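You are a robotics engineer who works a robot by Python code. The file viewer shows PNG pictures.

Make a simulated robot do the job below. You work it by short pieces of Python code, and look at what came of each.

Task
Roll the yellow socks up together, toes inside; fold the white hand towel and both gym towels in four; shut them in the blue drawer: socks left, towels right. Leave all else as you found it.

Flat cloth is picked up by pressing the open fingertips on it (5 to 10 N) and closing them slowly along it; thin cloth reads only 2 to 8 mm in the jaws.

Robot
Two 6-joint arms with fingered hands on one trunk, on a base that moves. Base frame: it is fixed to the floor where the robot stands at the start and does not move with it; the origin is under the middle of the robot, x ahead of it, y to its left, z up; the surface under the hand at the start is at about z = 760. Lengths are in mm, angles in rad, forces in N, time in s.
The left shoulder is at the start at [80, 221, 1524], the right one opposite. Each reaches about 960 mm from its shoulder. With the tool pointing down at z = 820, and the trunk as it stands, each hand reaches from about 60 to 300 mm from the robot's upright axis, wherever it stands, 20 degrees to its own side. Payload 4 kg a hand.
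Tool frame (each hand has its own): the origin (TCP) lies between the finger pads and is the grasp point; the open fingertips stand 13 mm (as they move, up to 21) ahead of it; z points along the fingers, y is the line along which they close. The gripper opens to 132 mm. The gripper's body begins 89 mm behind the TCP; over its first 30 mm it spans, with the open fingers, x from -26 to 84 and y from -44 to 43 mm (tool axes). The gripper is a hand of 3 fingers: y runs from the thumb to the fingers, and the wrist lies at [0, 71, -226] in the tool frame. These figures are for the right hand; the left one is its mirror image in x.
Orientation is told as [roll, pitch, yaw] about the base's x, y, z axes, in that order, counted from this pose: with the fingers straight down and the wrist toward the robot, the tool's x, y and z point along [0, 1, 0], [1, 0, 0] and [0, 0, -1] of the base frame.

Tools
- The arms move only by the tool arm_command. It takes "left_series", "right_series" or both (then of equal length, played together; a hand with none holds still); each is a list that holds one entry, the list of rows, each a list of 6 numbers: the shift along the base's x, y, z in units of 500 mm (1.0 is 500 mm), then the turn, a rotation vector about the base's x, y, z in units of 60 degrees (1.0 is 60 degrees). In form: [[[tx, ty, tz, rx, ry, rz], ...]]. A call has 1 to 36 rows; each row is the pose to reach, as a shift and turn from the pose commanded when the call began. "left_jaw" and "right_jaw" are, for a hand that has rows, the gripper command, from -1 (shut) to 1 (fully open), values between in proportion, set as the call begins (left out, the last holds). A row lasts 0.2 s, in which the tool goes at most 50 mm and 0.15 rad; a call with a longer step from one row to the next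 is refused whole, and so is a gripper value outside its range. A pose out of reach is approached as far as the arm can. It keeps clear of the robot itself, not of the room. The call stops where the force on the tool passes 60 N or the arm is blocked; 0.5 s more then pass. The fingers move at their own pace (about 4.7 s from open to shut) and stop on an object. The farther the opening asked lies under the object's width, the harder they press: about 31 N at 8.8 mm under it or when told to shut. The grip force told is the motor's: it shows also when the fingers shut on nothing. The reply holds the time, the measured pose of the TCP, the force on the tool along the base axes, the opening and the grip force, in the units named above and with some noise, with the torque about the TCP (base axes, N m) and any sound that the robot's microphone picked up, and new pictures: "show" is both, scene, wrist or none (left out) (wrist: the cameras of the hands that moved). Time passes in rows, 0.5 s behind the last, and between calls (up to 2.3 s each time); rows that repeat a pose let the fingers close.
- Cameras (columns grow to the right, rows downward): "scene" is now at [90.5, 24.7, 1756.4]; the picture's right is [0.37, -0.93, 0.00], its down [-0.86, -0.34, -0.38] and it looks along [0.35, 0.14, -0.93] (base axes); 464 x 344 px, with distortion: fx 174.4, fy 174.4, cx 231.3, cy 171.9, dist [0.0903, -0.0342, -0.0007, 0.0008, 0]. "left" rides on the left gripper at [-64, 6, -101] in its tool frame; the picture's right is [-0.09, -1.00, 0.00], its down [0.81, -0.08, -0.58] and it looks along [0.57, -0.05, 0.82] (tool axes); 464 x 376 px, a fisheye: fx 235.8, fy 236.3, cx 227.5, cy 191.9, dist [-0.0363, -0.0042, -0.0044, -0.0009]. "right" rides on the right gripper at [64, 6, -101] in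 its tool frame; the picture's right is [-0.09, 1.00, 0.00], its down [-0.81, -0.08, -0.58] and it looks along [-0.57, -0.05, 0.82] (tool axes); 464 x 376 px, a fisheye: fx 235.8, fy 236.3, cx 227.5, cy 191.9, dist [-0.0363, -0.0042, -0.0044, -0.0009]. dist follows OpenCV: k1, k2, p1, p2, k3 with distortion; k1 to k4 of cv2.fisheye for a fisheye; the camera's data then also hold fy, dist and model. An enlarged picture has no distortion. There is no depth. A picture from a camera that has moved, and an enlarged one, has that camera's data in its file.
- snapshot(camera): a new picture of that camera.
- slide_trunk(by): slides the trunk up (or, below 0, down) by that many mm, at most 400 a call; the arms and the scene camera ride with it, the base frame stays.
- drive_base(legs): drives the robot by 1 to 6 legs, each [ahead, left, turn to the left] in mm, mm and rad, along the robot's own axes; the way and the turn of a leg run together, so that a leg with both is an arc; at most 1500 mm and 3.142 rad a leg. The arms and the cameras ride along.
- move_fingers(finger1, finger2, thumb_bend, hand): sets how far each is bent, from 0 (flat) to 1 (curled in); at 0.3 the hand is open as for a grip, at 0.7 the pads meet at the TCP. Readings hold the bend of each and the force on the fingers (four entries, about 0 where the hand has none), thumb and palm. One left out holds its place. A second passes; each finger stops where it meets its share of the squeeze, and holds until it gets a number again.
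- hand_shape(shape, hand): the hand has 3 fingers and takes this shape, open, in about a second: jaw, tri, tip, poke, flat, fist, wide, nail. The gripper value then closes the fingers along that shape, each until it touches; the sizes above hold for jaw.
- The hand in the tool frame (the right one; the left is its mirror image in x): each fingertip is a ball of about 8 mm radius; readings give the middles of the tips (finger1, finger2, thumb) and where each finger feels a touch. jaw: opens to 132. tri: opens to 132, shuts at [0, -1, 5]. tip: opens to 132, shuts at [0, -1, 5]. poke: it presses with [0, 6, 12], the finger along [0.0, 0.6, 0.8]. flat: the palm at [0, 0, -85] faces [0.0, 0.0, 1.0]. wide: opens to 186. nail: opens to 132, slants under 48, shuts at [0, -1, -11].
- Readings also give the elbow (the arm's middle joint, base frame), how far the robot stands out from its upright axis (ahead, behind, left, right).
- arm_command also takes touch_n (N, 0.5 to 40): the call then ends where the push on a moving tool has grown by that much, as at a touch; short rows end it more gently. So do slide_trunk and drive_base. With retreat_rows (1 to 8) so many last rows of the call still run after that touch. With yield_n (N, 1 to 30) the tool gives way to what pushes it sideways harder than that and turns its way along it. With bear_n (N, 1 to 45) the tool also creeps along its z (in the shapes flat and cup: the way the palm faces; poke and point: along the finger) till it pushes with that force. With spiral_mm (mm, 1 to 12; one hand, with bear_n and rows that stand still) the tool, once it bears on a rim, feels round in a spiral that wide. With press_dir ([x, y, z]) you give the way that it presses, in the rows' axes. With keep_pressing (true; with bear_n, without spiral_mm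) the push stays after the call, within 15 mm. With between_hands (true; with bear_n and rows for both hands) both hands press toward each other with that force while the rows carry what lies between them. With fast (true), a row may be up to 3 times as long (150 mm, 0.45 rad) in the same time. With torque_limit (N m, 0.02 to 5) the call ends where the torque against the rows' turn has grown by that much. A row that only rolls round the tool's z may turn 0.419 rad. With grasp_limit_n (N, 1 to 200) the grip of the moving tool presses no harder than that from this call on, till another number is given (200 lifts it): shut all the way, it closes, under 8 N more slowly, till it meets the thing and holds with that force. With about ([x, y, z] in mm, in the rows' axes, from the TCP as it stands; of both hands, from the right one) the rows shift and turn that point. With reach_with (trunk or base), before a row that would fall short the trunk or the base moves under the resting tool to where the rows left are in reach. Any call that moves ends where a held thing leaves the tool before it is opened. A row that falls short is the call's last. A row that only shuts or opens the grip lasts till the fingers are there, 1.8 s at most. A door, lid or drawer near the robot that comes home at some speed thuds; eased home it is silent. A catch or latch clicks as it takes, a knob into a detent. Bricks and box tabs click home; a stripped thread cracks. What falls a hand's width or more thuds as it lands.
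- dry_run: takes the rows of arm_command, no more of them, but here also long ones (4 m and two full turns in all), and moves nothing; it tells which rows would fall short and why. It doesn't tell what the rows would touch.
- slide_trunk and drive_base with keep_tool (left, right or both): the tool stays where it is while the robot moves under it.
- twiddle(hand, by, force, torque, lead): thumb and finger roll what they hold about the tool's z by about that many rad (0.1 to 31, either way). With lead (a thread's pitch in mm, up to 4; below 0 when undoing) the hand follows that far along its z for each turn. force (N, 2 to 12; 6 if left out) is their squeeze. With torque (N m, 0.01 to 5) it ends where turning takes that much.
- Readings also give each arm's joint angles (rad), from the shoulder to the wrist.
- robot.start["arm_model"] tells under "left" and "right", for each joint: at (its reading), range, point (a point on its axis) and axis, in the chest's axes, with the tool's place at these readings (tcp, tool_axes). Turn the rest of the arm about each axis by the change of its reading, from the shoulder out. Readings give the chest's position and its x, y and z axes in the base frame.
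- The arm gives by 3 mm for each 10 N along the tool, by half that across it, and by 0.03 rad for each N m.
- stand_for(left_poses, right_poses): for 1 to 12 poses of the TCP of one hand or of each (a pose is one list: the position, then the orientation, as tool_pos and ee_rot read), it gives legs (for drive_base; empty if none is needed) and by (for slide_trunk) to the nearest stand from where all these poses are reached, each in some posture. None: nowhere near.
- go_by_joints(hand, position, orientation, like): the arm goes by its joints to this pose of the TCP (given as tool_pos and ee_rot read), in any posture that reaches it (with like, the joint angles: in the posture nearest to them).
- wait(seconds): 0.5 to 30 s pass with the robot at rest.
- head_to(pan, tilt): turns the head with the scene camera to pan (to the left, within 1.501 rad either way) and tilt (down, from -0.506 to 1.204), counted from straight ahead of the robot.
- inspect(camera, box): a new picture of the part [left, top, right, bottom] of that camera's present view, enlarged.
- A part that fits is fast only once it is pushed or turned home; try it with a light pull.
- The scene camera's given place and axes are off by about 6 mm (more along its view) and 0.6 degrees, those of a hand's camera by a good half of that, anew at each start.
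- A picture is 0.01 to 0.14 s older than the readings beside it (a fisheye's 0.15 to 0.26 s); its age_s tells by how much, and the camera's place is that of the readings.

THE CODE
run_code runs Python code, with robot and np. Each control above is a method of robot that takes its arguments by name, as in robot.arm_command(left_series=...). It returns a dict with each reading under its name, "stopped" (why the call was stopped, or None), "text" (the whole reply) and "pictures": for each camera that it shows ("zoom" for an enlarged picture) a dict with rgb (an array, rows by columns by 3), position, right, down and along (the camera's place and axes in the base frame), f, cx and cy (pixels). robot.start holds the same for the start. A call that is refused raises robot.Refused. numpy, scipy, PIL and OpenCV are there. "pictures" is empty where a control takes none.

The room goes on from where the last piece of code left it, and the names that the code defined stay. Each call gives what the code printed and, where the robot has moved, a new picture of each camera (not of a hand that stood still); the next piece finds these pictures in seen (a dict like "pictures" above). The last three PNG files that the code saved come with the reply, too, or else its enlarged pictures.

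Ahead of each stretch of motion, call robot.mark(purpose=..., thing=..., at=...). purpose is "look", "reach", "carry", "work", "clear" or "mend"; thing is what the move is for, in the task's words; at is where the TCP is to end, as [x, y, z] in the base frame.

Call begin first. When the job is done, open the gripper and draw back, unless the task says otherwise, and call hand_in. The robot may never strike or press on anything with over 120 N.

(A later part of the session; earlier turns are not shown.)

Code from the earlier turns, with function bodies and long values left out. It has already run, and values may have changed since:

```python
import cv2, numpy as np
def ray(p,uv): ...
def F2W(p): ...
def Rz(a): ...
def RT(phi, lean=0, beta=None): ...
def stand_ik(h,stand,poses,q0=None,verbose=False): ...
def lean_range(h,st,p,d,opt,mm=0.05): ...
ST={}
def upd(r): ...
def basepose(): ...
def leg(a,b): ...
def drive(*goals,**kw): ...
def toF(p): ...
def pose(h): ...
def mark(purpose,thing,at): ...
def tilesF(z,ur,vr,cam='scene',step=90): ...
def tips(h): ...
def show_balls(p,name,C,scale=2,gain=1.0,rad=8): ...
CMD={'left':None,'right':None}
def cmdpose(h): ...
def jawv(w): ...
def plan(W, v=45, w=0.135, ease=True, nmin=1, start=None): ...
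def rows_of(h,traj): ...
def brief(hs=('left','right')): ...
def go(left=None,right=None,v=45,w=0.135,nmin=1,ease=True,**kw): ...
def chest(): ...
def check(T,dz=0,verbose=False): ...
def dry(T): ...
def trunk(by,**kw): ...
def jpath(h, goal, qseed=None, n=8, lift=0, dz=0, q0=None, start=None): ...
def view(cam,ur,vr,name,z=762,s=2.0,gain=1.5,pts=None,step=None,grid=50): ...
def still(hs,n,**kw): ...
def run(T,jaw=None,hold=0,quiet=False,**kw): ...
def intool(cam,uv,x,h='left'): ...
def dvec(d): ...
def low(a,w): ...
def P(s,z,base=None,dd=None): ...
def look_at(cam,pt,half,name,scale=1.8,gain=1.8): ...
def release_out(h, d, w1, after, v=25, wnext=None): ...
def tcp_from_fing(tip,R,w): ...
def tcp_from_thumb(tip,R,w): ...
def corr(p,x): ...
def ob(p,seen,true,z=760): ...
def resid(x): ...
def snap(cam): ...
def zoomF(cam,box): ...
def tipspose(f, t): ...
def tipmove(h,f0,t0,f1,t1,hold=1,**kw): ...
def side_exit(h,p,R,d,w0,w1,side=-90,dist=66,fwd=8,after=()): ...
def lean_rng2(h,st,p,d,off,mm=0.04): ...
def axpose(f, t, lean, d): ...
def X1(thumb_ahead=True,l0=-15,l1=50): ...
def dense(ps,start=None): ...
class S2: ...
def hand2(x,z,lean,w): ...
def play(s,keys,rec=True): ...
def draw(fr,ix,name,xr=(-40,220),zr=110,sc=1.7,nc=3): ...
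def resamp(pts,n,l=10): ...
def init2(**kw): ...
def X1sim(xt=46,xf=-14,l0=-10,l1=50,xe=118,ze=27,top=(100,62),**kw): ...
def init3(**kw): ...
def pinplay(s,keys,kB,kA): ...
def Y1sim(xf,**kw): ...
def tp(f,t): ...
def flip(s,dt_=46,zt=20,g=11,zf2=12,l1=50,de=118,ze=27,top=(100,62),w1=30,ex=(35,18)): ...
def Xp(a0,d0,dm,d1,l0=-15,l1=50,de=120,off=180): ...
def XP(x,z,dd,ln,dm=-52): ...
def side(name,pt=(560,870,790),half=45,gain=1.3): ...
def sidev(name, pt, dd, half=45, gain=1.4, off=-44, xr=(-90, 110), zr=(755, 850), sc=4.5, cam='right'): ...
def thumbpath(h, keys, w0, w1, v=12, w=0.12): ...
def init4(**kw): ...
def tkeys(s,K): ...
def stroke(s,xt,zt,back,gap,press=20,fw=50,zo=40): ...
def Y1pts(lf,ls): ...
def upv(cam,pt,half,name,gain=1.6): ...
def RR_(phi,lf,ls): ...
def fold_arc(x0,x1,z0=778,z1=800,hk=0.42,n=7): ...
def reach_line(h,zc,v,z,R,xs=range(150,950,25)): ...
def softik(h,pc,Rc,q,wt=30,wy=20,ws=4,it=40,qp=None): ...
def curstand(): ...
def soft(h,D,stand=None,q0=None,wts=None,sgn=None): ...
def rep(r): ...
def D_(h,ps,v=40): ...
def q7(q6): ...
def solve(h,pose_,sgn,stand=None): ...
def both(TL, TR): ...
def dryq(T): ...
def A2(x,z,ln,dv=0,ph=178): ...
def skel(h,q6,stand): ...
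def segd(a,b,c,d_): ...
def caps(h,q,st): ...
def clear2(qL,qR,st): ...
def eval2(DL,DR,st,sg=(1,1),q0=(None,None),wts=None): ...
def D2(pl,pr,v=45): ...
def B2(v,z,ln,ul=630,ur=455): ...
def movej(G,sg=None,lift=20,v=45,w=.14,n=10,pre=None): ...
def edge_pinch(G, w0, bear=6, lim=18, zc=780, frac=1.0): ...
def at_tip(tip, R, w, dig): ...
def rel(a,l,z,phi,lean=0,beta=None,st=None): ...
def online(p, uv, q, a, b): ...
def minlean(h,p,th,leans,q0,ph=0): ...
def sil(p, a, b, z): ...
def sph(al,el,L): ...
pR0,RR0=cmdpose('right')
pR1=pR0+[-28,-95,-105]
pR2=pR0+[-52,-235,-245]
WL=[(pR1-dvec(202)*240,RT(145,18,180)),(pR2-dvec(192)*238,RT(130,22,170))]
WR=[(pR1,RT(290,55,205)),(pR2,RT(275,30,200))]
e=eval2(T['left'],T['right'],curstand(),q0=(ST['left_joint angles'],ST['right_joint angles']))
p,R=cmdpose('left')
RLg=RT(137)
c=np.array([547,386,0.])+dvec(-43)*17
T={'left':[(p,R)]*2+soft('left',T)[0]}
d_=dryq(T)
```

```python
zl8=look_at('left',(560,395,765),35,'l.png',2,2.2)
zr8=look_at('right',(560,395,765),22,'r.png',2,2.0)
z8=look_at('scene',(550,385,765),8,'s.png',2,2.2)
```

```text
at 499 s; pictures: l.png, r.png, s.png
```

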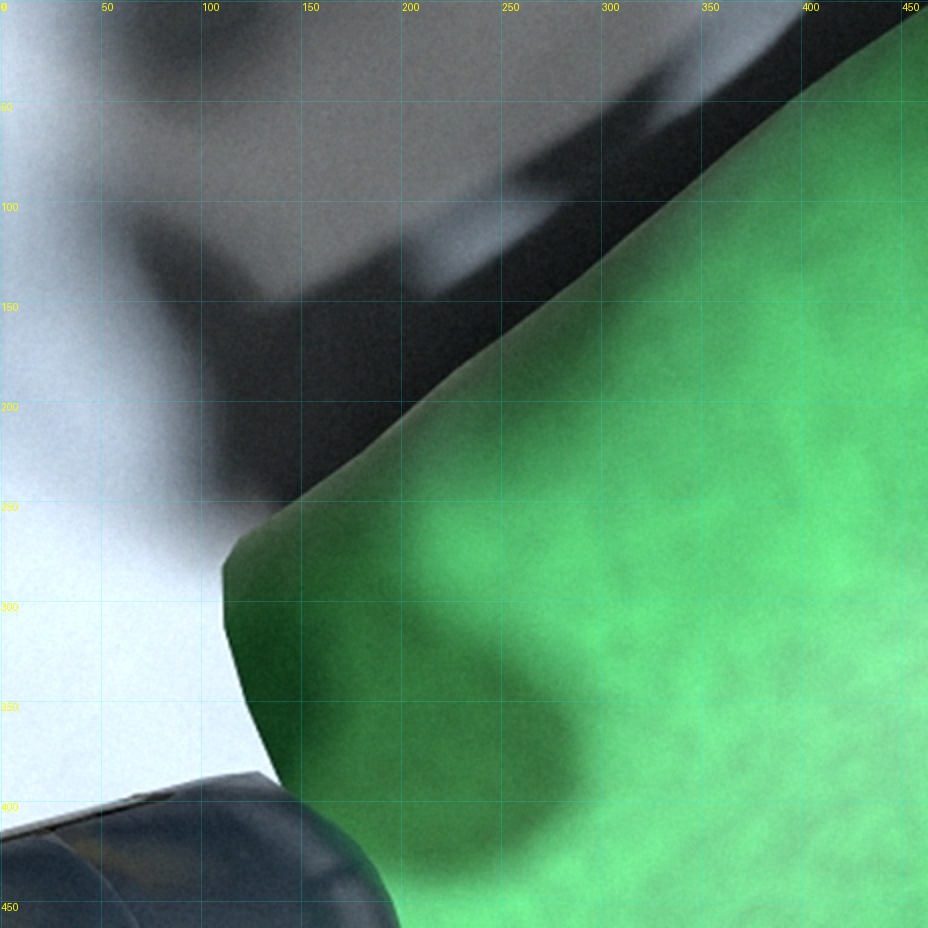

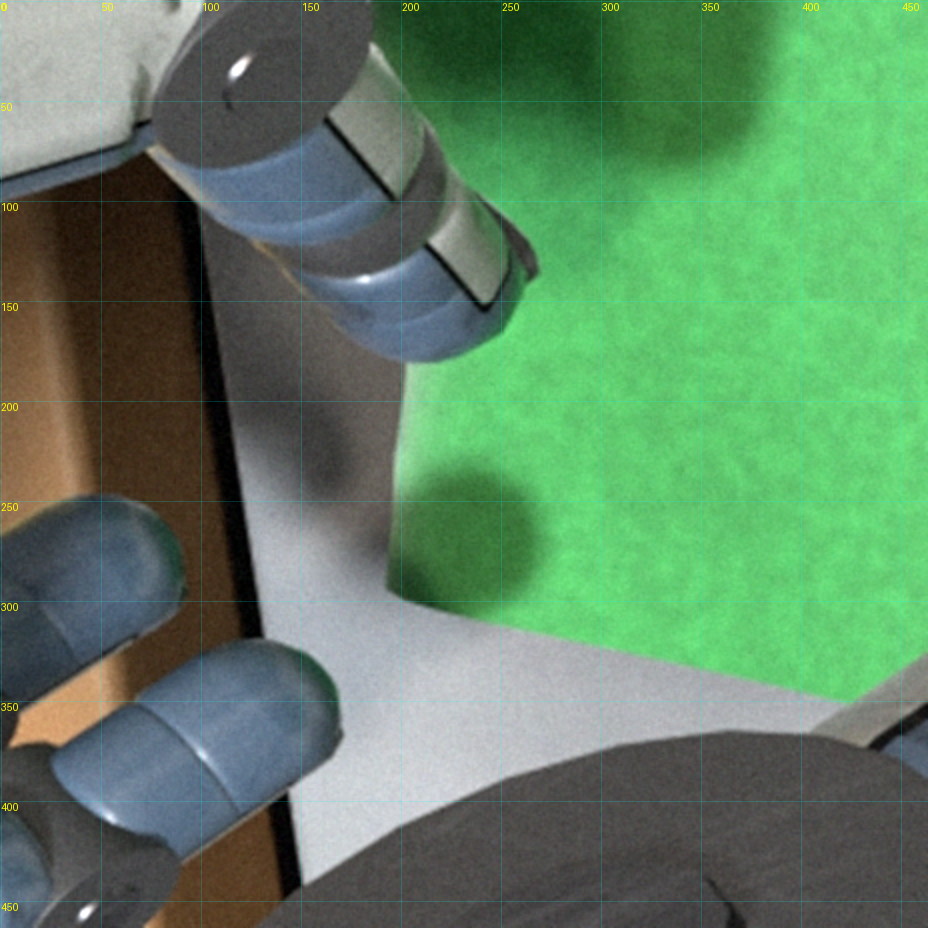

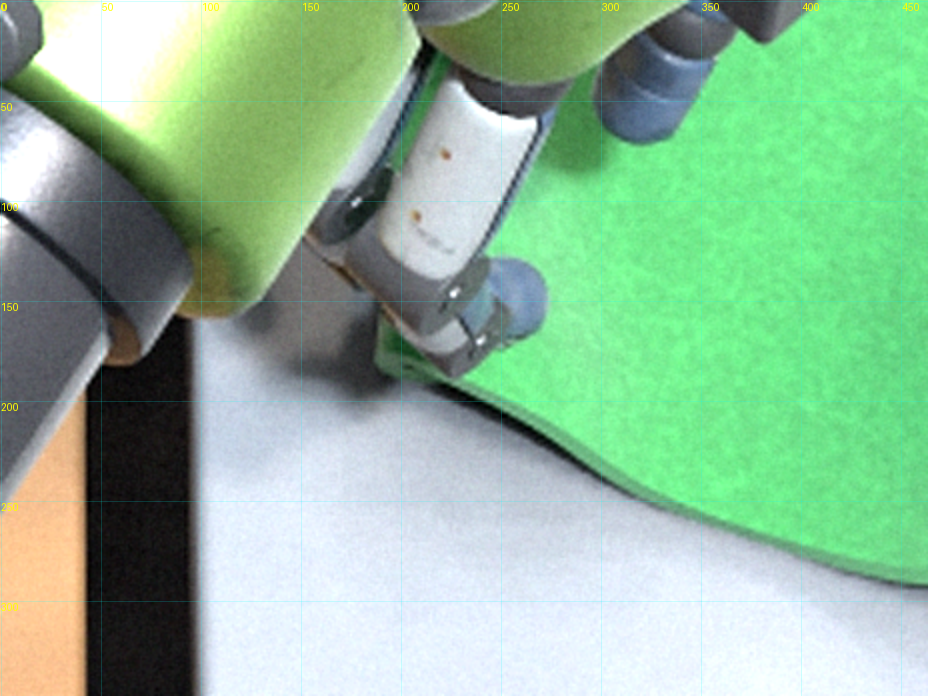

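```python
RLg=RT(142)
T={'left':soft('left',plan({'left':[((537,352,800),RLg),((537,351.5,782),RLg)]},v=16)['left'])[0]}; print(dryq(T))
r=run(T,jaw={'left':33},quiet=True)
still(['left'],3,bear_n=6,quiet=True)
p,RLg=pose('left'); y=RLg[:,1].copy(); y[2]=0; RLg=T['left'][-1][1]
r=run({'left':[(p-y*min(14,2.8*(i+1)),RLg) for i in range(7)]},bear_n=6,jaw={'left':0},grasp_limit_n=18)
upv('left',pose('left')[0],70,'l.png',2.2)
```

```text
['every row is in reach']
  note: ['left_mean force: [-1.0, -1.33, 0.52]', 'right_mean force: [-0.64, 0.59, -2.21]']
  note: ['left_mean force: [-2.25, -0.24, 7.71]', 'left_touch: [[-16.5, 4.8, 16.6], -, -]', 'right_mean force: [-0.68, 0.63, -2.2]']
  left p [545.5 339.5 776.5] y [-0.68  0.74 -0.02] z [-0.01 -0.04 -1.  ] F [-1.2 -1.   6.5] w 0.0 g 18.2 tipz [769.4 771.2 772.6] ff [0.7, 0.0, 0.0, 0.0, 0.0, 0.0] q [-0.63  0.31  1.24  0.21 -0.85  2.87]
at 503 s; pictures: scene, left, l.png
```

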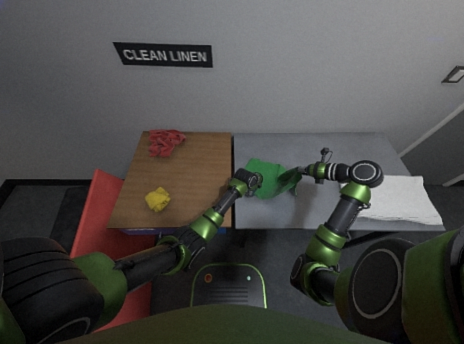

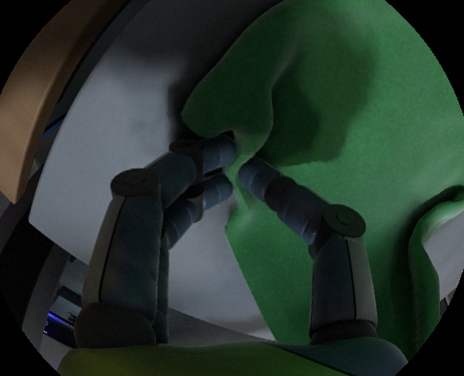

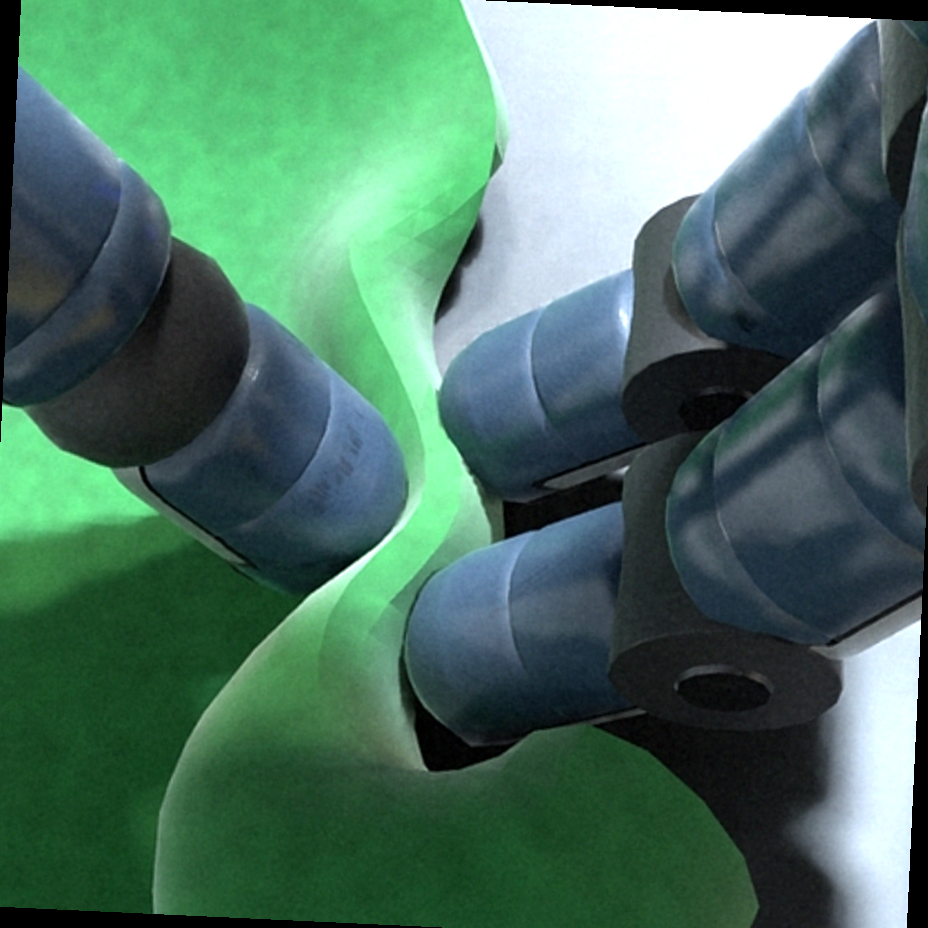

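```python
mark('work','green gym towel',(600,400,1090))
WL=[((552,345,860),RT(142,5,180)),((620,400,1090),RT(148,25,180))]
WR=[((545,130,1020),RT(255,28,195)),((620,20,1090),RT(210,25,180))]
T=plan({'left':WL,'right':WR},v=32)
e=eval2(T['left'],T['right'],curstand(),q0=(ST['left_joint angles'],ST['right_joint angles'])); print(rep(e[0]),'|',rep(e[1]),np.round(e[2:],1))
T={'left':e[0][0],'right':e[1][0]}; d_=dryq(T); print(d_)
if 'every row' in d_[0]:
    r=run(T)
    z8=look_at('scene',(620,210,950),75,'s.png',2.2,1.8)
```

```text
start dev [0. 2.] max tilt 2 yaw 13 end [ 2. 10.] perr 0.0 dq 0.11 | start dev [ 0. -0.] max tilt 0 yaw 0 end [ 0. -0.] perr 0.0 dq 0.08 [ 13.    0.  149.9 217.5]
['every row is in reach']
  left p [ 618.3  396.1 1089.5] y [-0.66  0.66 -0.35] z [ 0.43 -0.05 -0.9 ] F [ -0.8 -15.4  -1.7] w 0.0 g 17.6 tipz [1085.5 1081.2 1089.8] ff [0.0, 0.0, 0.0, 0.1, 0.0, 0.1] q [-0.56  0.37  1.99 -0.01 -1.26  2.86]
  right p [ 621.5   26.5 1088.8] y [-0.78 -0.51 -0.37] z [ 0.42  0.02 -0.91] F [-0.8 16.5 -1.2] w 0.0 g 20.1 tipz [1084.2 1079.4 1086.2] ff [0.1, 0.0, 0.1, 0.0, 0.1, 0.0] q [ 0.61  0.39  1.95  0.85 -1.54  2.26]
at 508 s; pictures: scene, right, left, s.png
```

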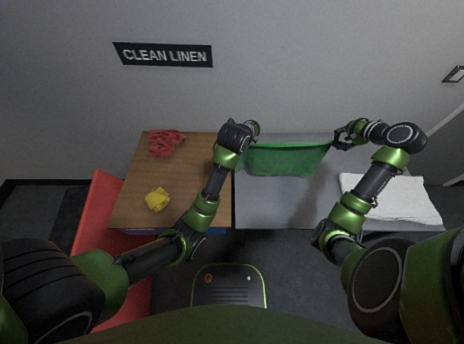

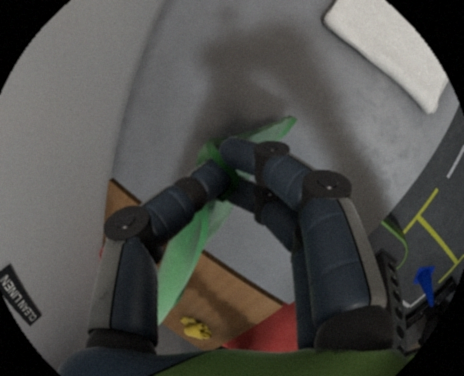

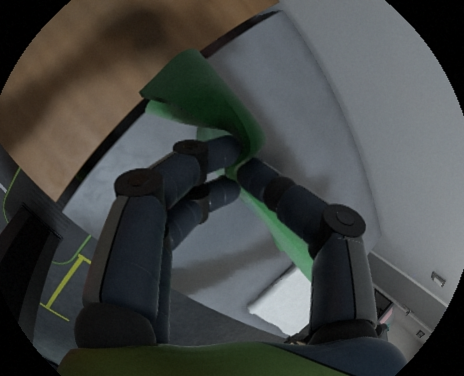

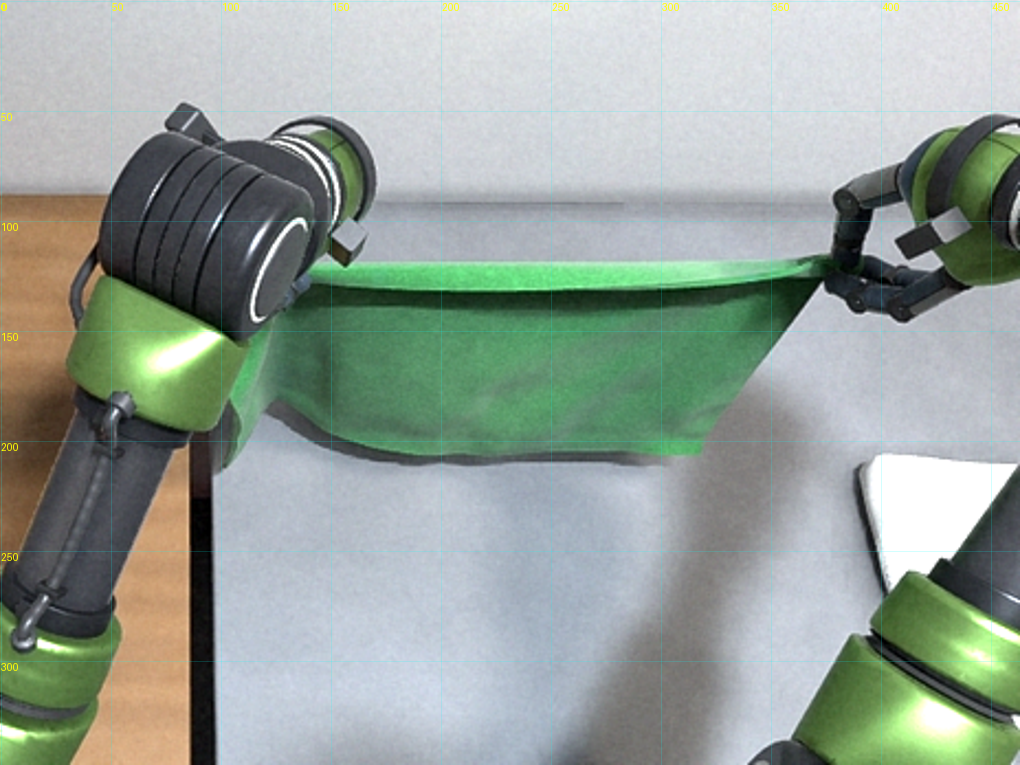

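```python
pL,RL_=pose('left'); pR,RR__=pose('right')
r=go(left=[(pL+[1,-9,0],RL_)],right=[(pR+[-1,3,0],RR__)],v=8,nmin=3)
st=curstand()
for v_ in (350,250,170):
    e=eval2([cmdpose('left')]*2,[cmdpose('right')]*2,(17,v_,0,st[3]),q0=(ST['left_joint angles'],ST['right_joint angles'])); print(v_,np.round(e[2:],1),e[0][3][-1].round(2),e[1][3][-1].round(2))
```

```text
left p [ 618.6  387.2 1089.4] y [-0.66  0.66 -0.35] z [ 0.43 -0.04 -0.9 ] F [-0.9 -4.2 -1.3] w 0.0 g 18.1 tipz [1085.5 1080.8 1089.2] ff [0.1, 0.1, 0.0, 0.1, 0.1, 0.0] q [-0.58  0.38  1.97 -0.04 -1.26  2.87]
  right p [ 622.    30.8 1087.5] y [-0.78 -0.5  -0.37] z [ 0.42  0.02 -0.91] F [-0.5  3.7 -1. ] w 0.0 g 20.0 tipz [1082.9 1078.1 1084.9] ff [0.1, 0.0, 0.1, 0.0, 0.0, 0.0] q [ 0.61  0.38  1.95  0.84 -1.53  2.27]
350 [  1.2   0.  268.7 257.9] [-0.31  0.28  2.11  0.21 -1.32  2.69] [ 0.35  0.28  2.11  0.65 -1.46  2.43]
250 [  2.2   0.  268.7 277.2] [-0.06  0.24  2.17  0.43 -1.39  2.53] [ 0.1   0.24  2.18  0.44 -1.4   2.59]
170 [  3.1   0.  268.9 276.2] [ 0.14  0.25  2.16  0.6  -1.46  2.41] [-0.11  0.24  2.18  0.26 -1.35  2.72]
at 512 s; pictures: scene, right, left
```

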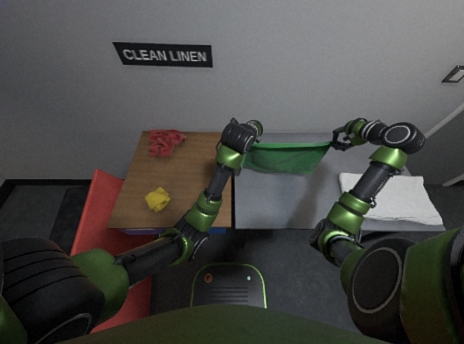

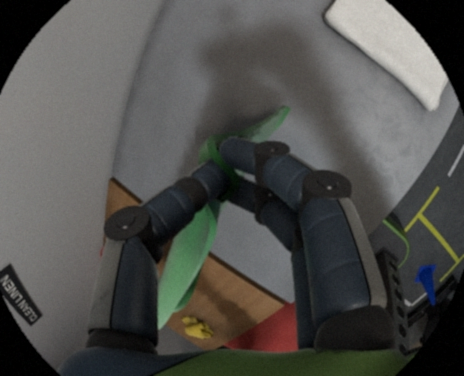

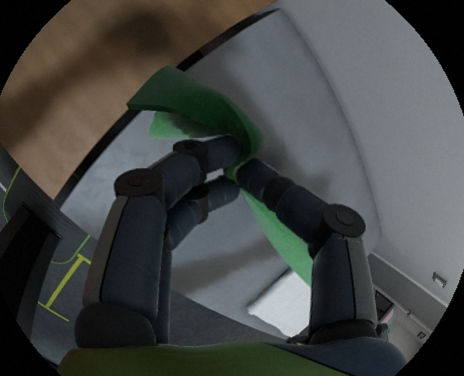

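```python
mark('carry','green gym towel',(620,387,1090))
r=drive((17,215,0),keep_tool='both'); CMD['left']=CMD['right']=None; brief()
z8=look_at('scene',(620,260,950),75,'s.png',2.2,1.8)
zl8=look_at('left',(620,440,1000),110,'l.png',2,2.2)
```

```text
drive [[   0.04 -254.42   -0.  ]] stopped None -> [ 19.  213.2  -0.4]
  left p [ 619.3  382.3 1088.5] y [-0.66  0.67 -0.35] z [ 0.43 -0.04 -0.9 ] F [-1.1 -4.3 -1.5] w 0.0 g 17.8 tipz [1084.6 1079.9 1088.3] ff [0.0, 0.1, 0.0, 0.0, 0.0, 0.0] q [ 0.02  0.22  2.21  0.5  -1.44  2.48]
  right p [ 620.    26.5 1088.6] y [-0.78 -0.5  -0.37] z [ 0.42  0.01 -0.91] F [ 0.3  3.6 -2.1] w 0.0 g 19.8 tipz [1084.  1079.2 1086.1] ff [0.1, 0.1, 0.0, 0.0, 0.1, 0.1] q [ 0.    0.22  2.22  0.35 -1.37  2.66]
at 519 s; pictures: scene, right, left, s.png, l.png
```

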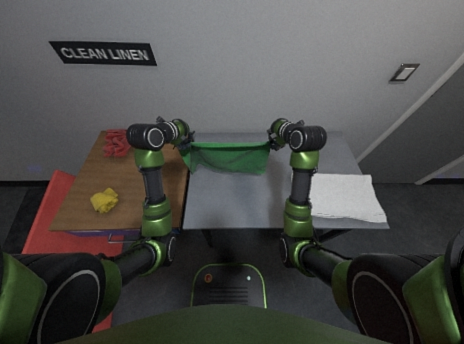

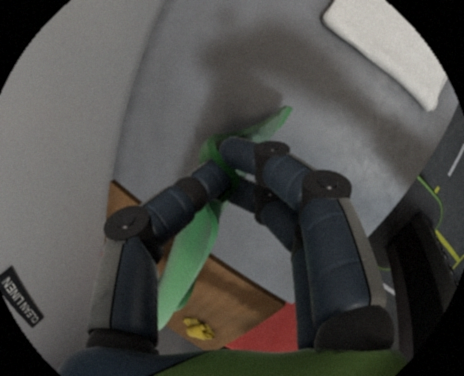

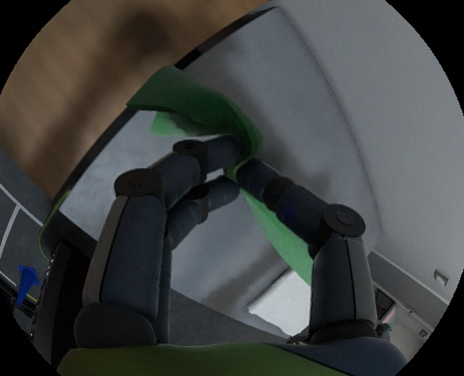

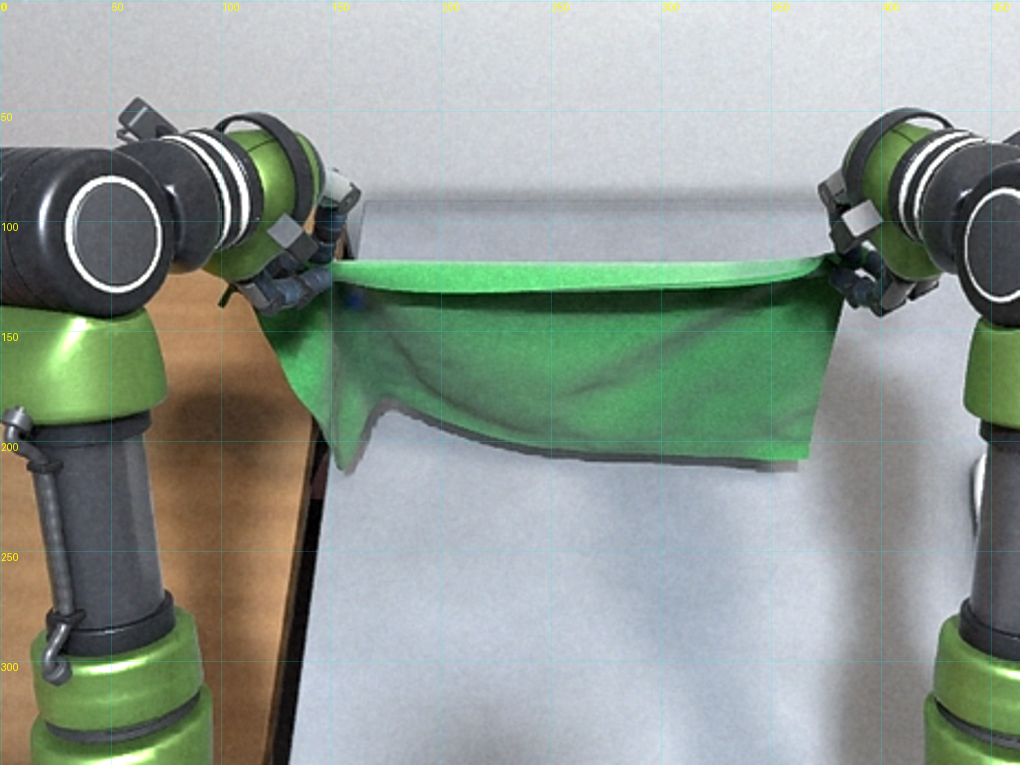

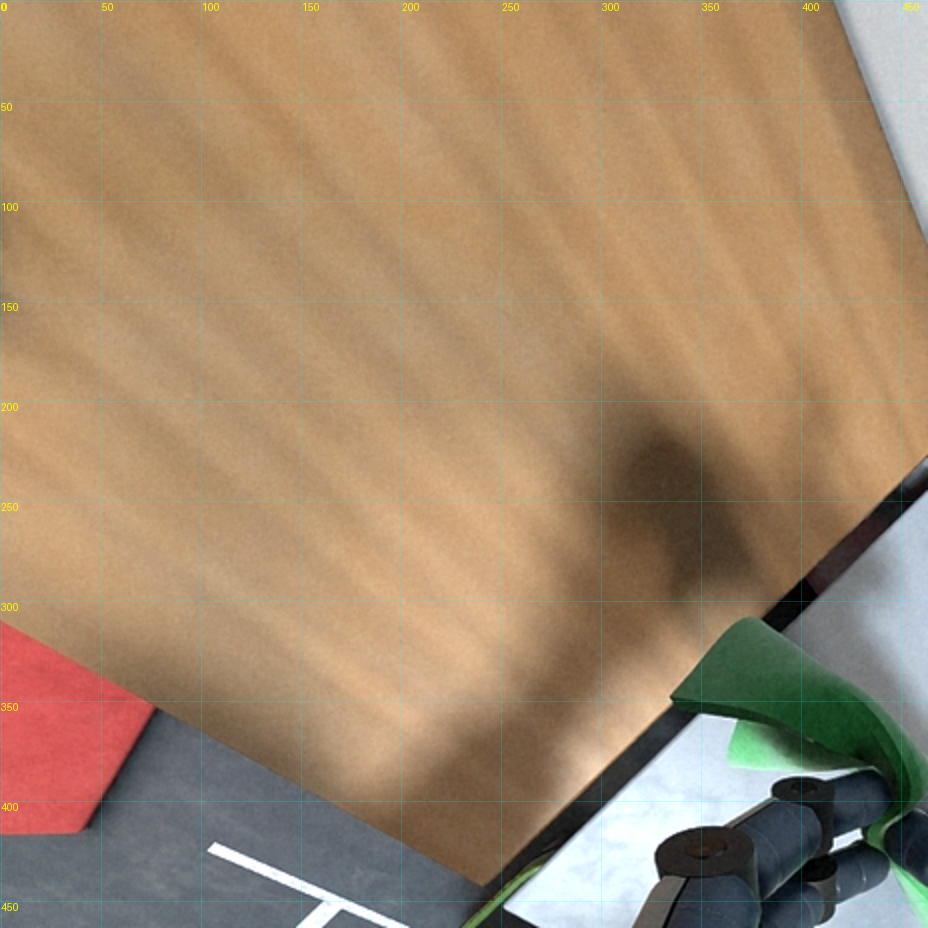

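```python
print([online(z8,uv,z8,(0,0),(1,0)) for uv in ()])
for uv in ((366,208),(260,208),(157,212)):
    d=ray(z8,uv)[0]; print(uv,(z8['position']+d*(622-z8['position'][0])/d[0]).round())
S=353
def HH(u,vc,z,ln,ph=155,S=S): return (np.array([u,vc+S/2,z],float),RT(ph,ln,180)),(np.array([u,vc-S/2,z],float),RT(360-ph,ln,180))
W=[HH(575,150,1065,18,148),HH(565,135,1025,15,150),HH(620,135,940,12,155),HH(705,135,875,10,158)]
T=plan({'left':[w[0] for w in W],'right':[w[1] for w in W]},v=24)
e=eval2(T['left'],T['right'],curstand(),q0=(ST['left_joint angles'],ST['right_joint angles'])); print(rep(e[0]),'|',rep(e[1]),np.round(e[2:],1))
print(e[0][1].round().T,e[0][3][-1].round(2))
T={'left':e[0][0],'right':e[1][0]}; d_=dryq(T); print(d_)
```

```text
[]
(366, 208) [622.  20. 843.]
(260, 208) [622. 214. 844.]
(157, 212) [622. 404. 830.]
start dev [0. 0.] max tilt 0 yaw 2 end [0. 1.] perr 0.0 dq 0.11 | start dev [0. 0.] max tilt 0 yaw 0 end [0. 0.] perr 0.0 dq 0.11 [  1.8   0.  257.  240.1]
[[0. 0. 0. 0. 0. 0. 0. 0. 0. 0. 0. 0. 0. 0. 0.]
 [0. 0. 1. 0. 0. 0. 1. 1. 1. 2. 2. 2. 1. 1. 1.]] [-0.17  0.36  1.41  0.16 -0.92  2.85]
['every row is in reach']
at 519 s; pictures: scene
```

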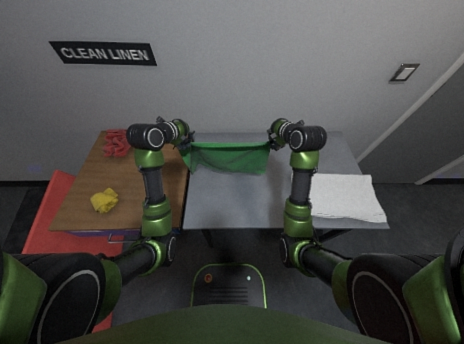

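```python
mark('work','green gym towel',(705,135+S/2,875))
W=[HH(570,150,1065,18,148),HH(558,135,1025,15,150),HH(630,135,945,12,155),HH(715,135,872,10,158)]
T=plan({'left':[w[0] for w in W],'right':[w[1] for w in W]},v=22)
e=eval2(T['left'],T['right'],curstand(),q0=(ST['left_joint angles'],ST['right_joint angles']))
T={'left':e[0][0],'right':e[1][0]}; d_=dryq(T); print(d_)
if 'every row' in d_[0]:
    r=run(T)
    ps=view('scene',(480,900),(-140,480),'top.png',s=2,gain=1.6,z=765)
    zl8=look_at('left',(660,370,790),130,'l.png',2,2.0)
```

```text
['every row is in reach']
  left p [714.6 309.9 872.7] y [-0.91  0.39 -0.16] z [ 0.18 -0.   -0.98] F [-1.4 -3.4 -0.6] w 0.0 g 17.8 tipz [866.8 866.6 870.4] ff [0.0, 0.0, 0.0, 0.1, 0.0, 0.0] q [-0.18  0.38  1.39  0.15 -0.91  2.86]
  right p [714.3 -40.9 870.4] y [-0.91 -0.38 -0.16] z [ 0.18 -0.   -0.98] F [-1.1  2.8 -0.3] w 0.0 g 20.4 tipz [864.9 863.  866.3] ff [0.0, 0.0, 0.0, 0.0, 0.0, 0.0] q [ 0.11  0.37  1.4   0.4  -0.98  2.53]
at 523 s; pictures: scene, right, left, top.png, l.png
```

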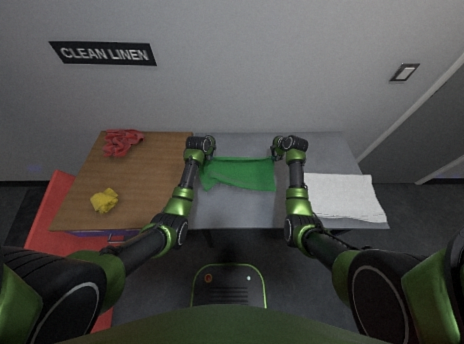

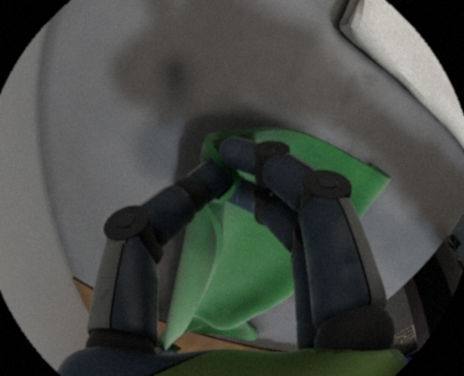

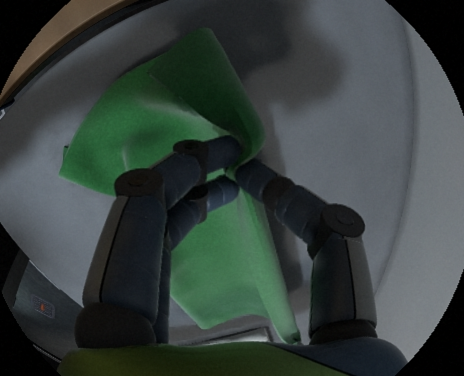

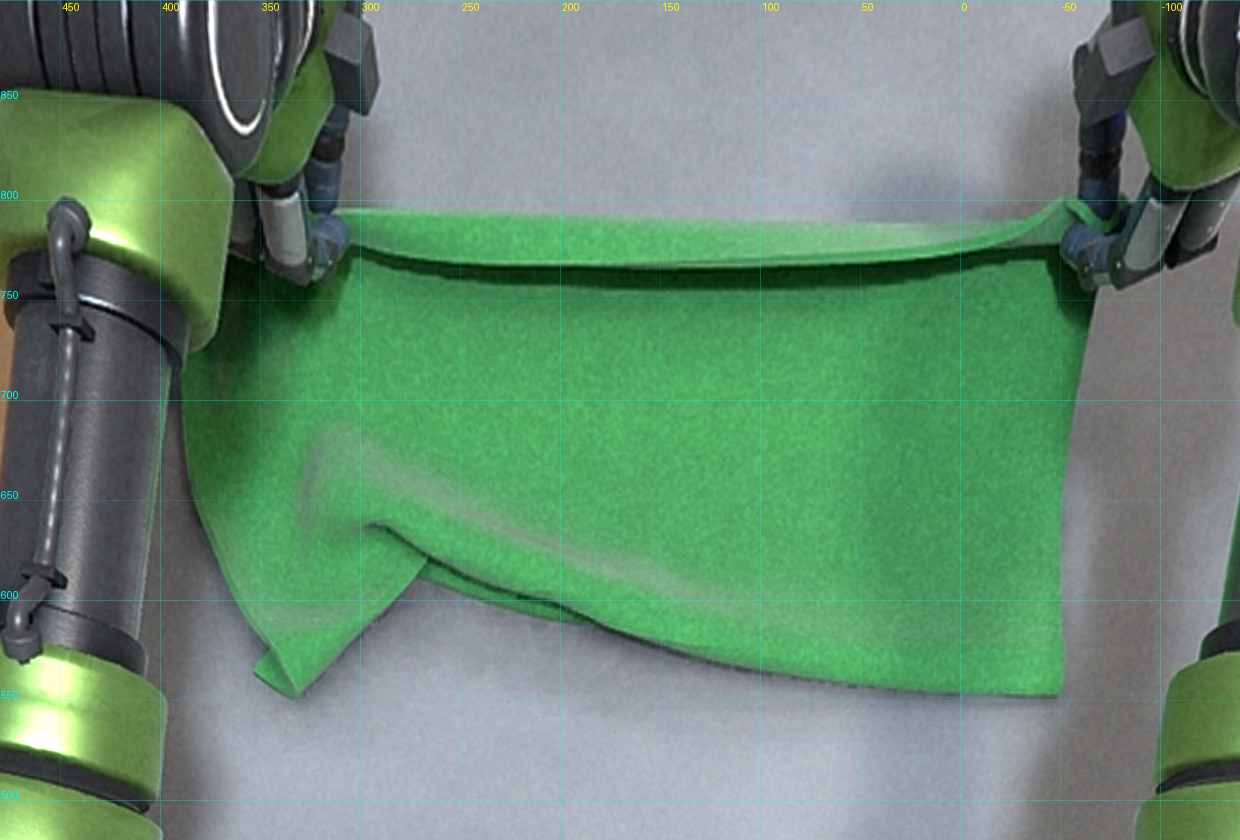

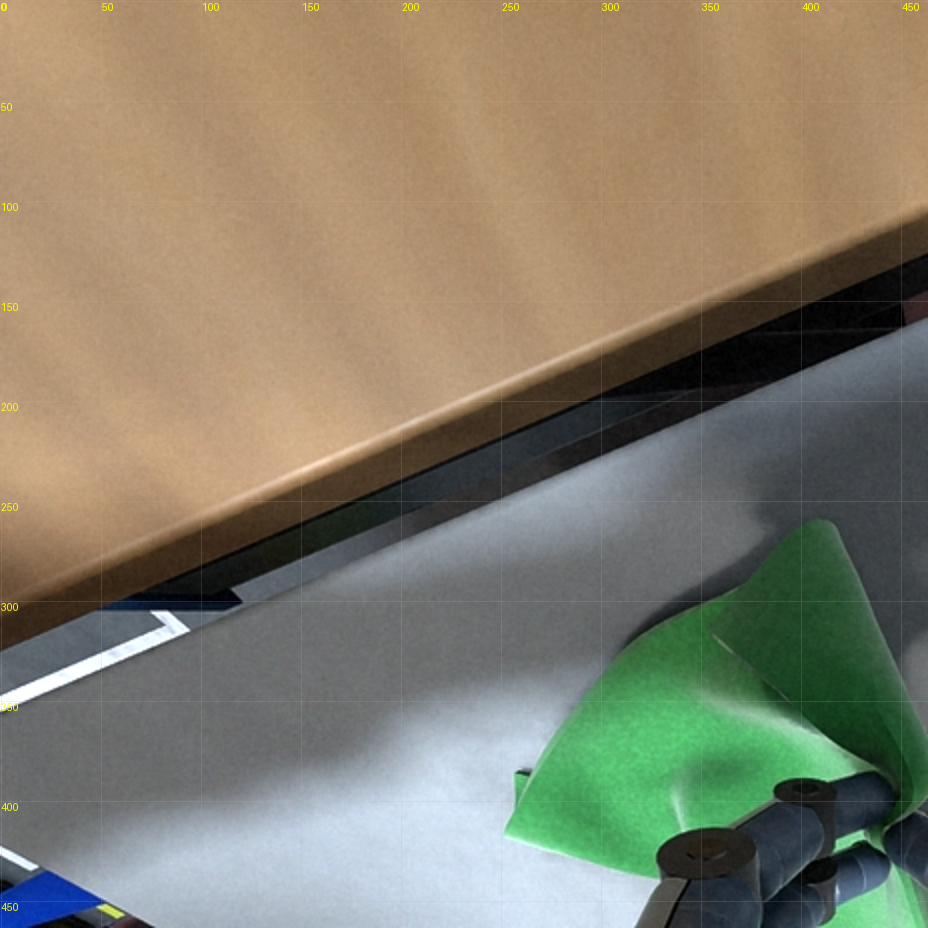

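```python
mark('mend','green gym towel',(715,370,872))
p,R=cmdpose('left')
r=run({'left':[(p,R)]*2},grasp_limit_n=2,jaw={'left':0})
Tq=[(p+[0,5*(i+1),0],R) for i in range(6)]
r=run({'left':Tq},touch_n=8); brief(['right'])
zl8=look_at('left',pose('left')[0]+[0,20,-20],110,'l.png',2,2.0)
```

```text
note: ['left_mean force: [-0.75, -3.44, -0.57]', 'right_mean force: [-1.73, 2.57, -0.25]']
  left p [714.6 310.1 871.9] y [-0.91  0.39 -0.16] z [ 0.18 -0.   -0.98] F [-1.5 -3.4 -0.4] w 0.0 g 2.9 tipz [864.8 864.2 869.6] ff [0.0, 0.0, 0.0, 0.0, 0.0, 0.0] q [-0.18  0.38  1.39  0.15 -0.91  2.86]
  left p [714.6 339.5 871.9] y [-0.91  0.39 -0.16] z [ 0.18 -0.   -0.98] F [-1.2 -1.  -0.4] w 0.0 g 2.0 tipz [866.5 866.1 869.3] ff [0.0, 0.0, 0.0, 0.0, 0.0, 0.0] q [-0.12  0.36  1.41  0.2  -0.92  2.79]
  right p [715.  -41.2 871.4] y [-0.91 -0.38 -0.17] z [ 0.18 -0.   -0.98] F [-0.2 -0.1 -0.8] w 0.0 g 19.5 tipz [865.9 864.  867.3] ff [0.1, 0.0, 0.0, 0.0, 0.0, 0.0] q [ 0.1   0.37  1.4   0.4  -0.98  2.53]
at 527 s; pictures: scene, left, l.png
```

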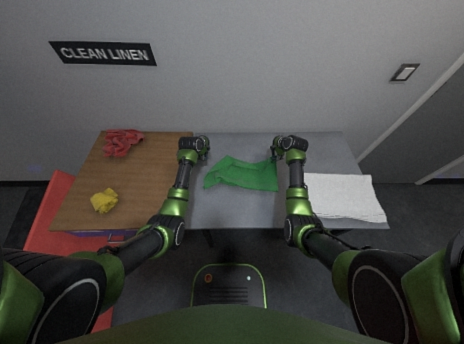

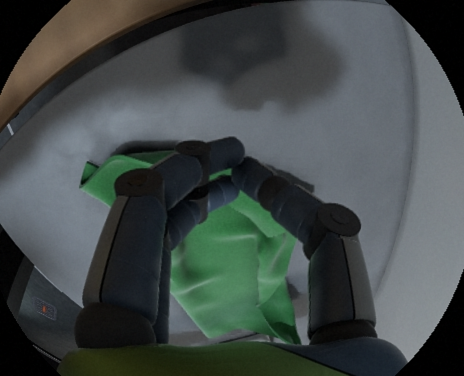

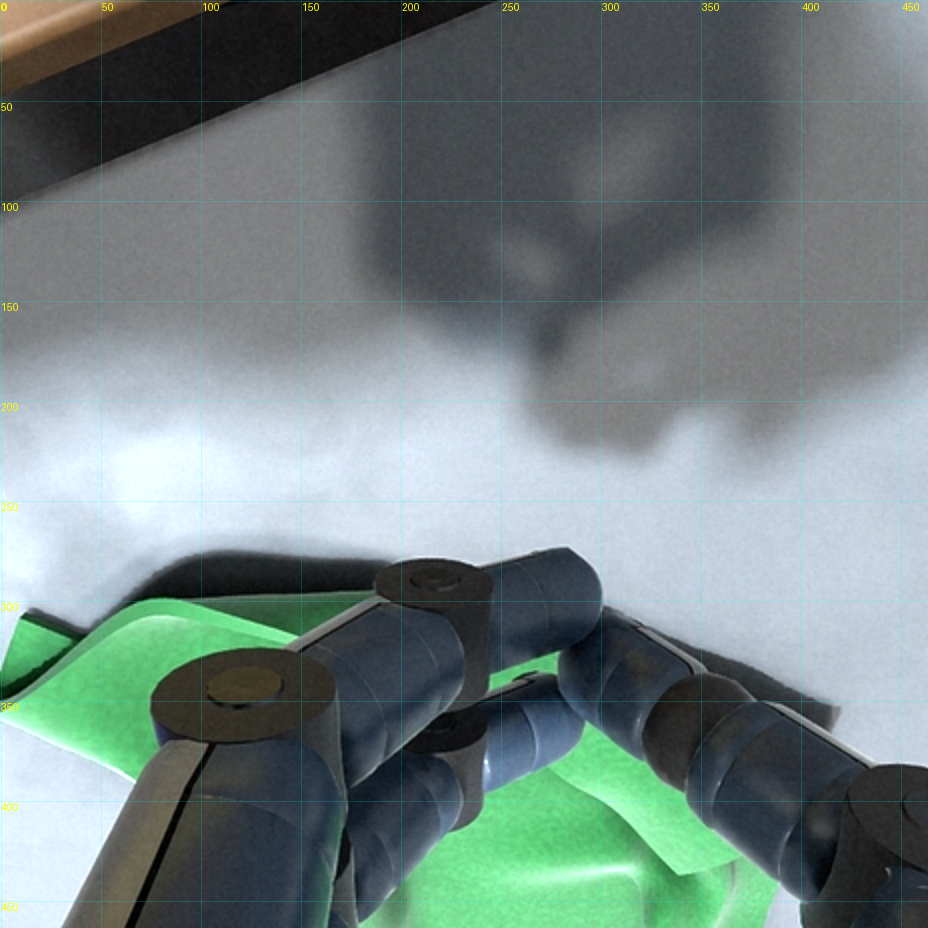

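```python
ps=view('scene',(500,860),(-120,420),'top.png',s=2.6,gain=1.7,z=768,step=40)
view('left',(520,860),(100,420),'l.png',z=768,s=2.6,gain=1.7,step=120)
zr8=look_at('right',(700,200,775),70,'r.png',2,2.0)
```

```text
at 527 s; pictures: top.png, l.png, r.png
```

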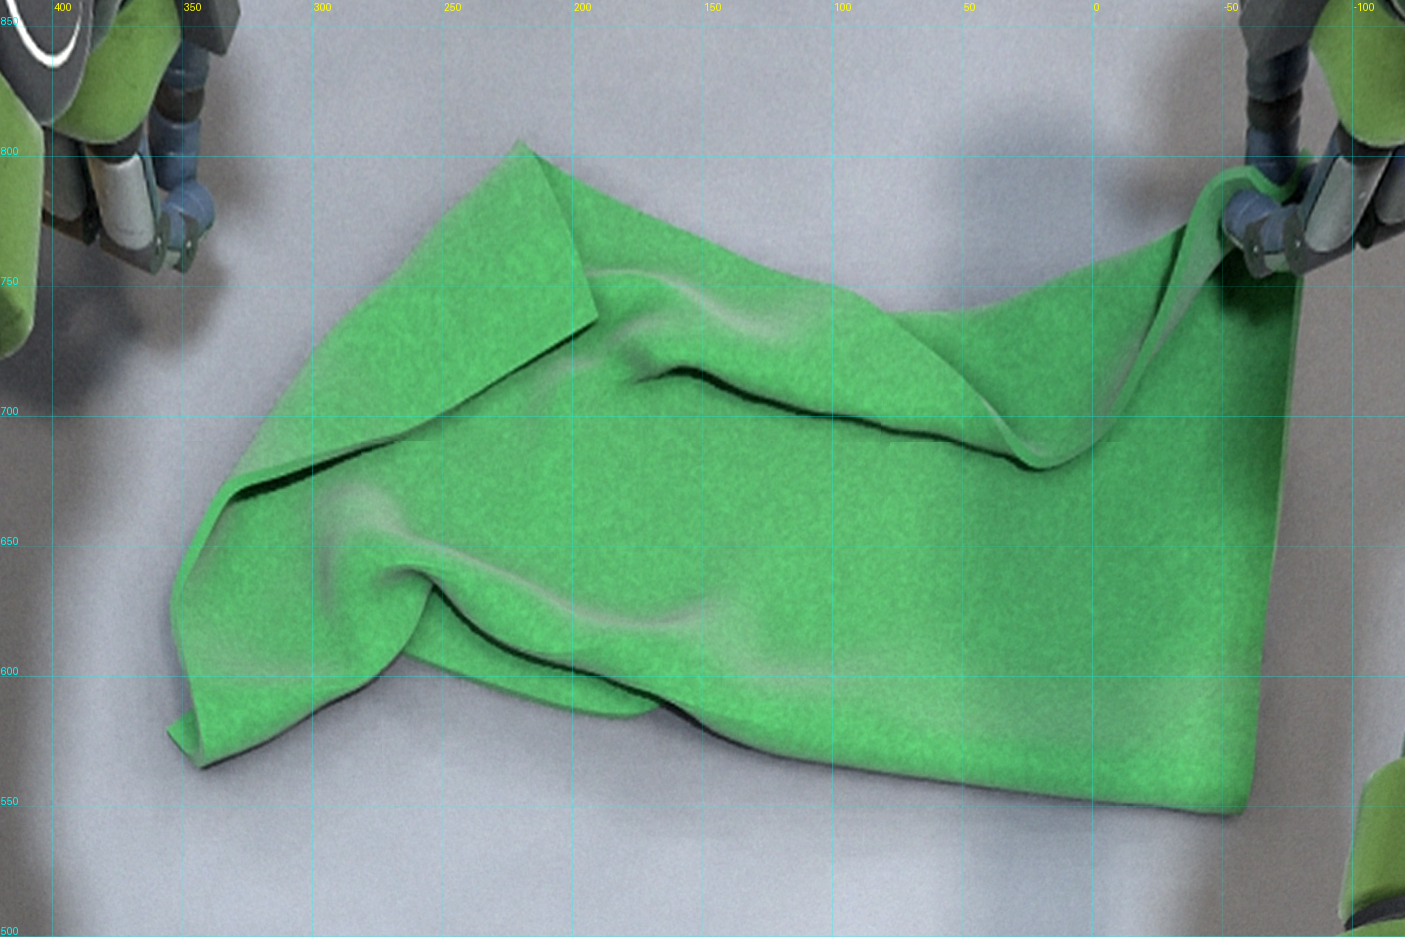

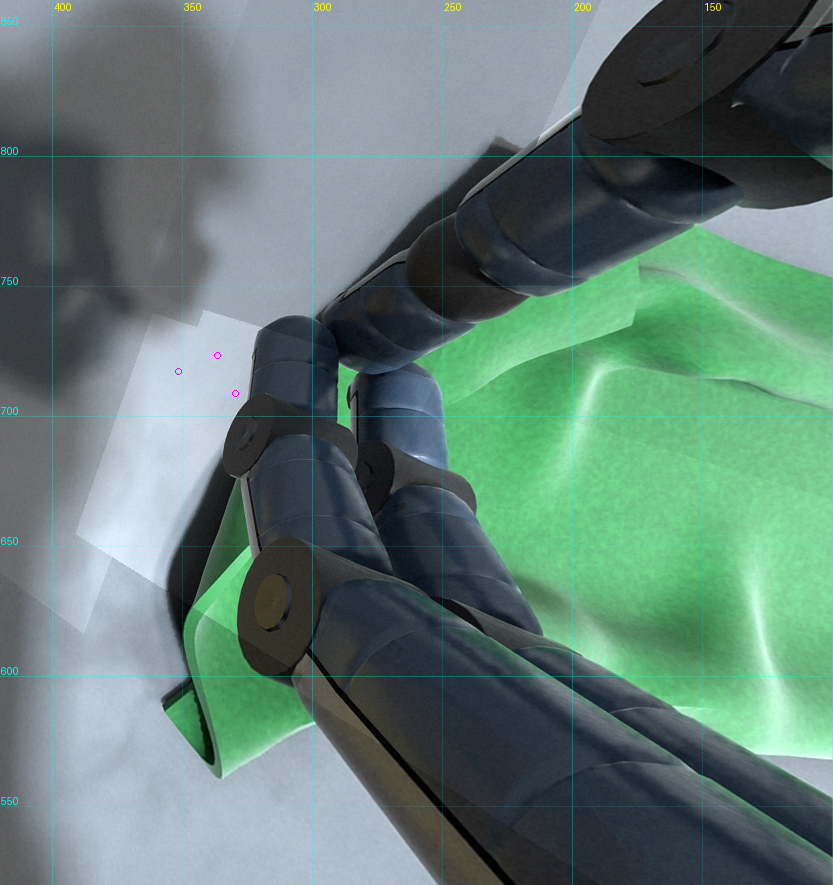

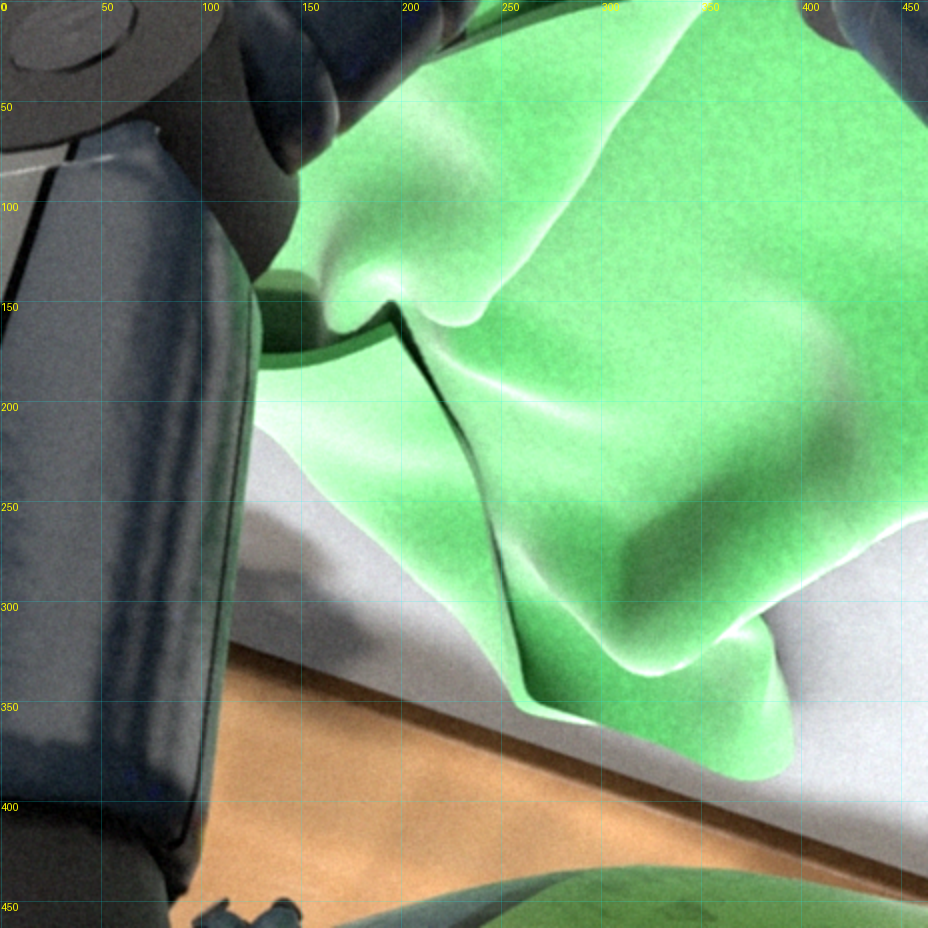

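```python
z8=look_at('scene',(755,200,775),10,'s.png',2,1.7)
zl8=look_at('left',(745,195,778),30,'l.png',2,1.7)
zr8=look_at('right',(755,200,775),28,'r.png',2,1.5)
```

```text
at 527 s; pictures: s.png, l.png, r.png
```

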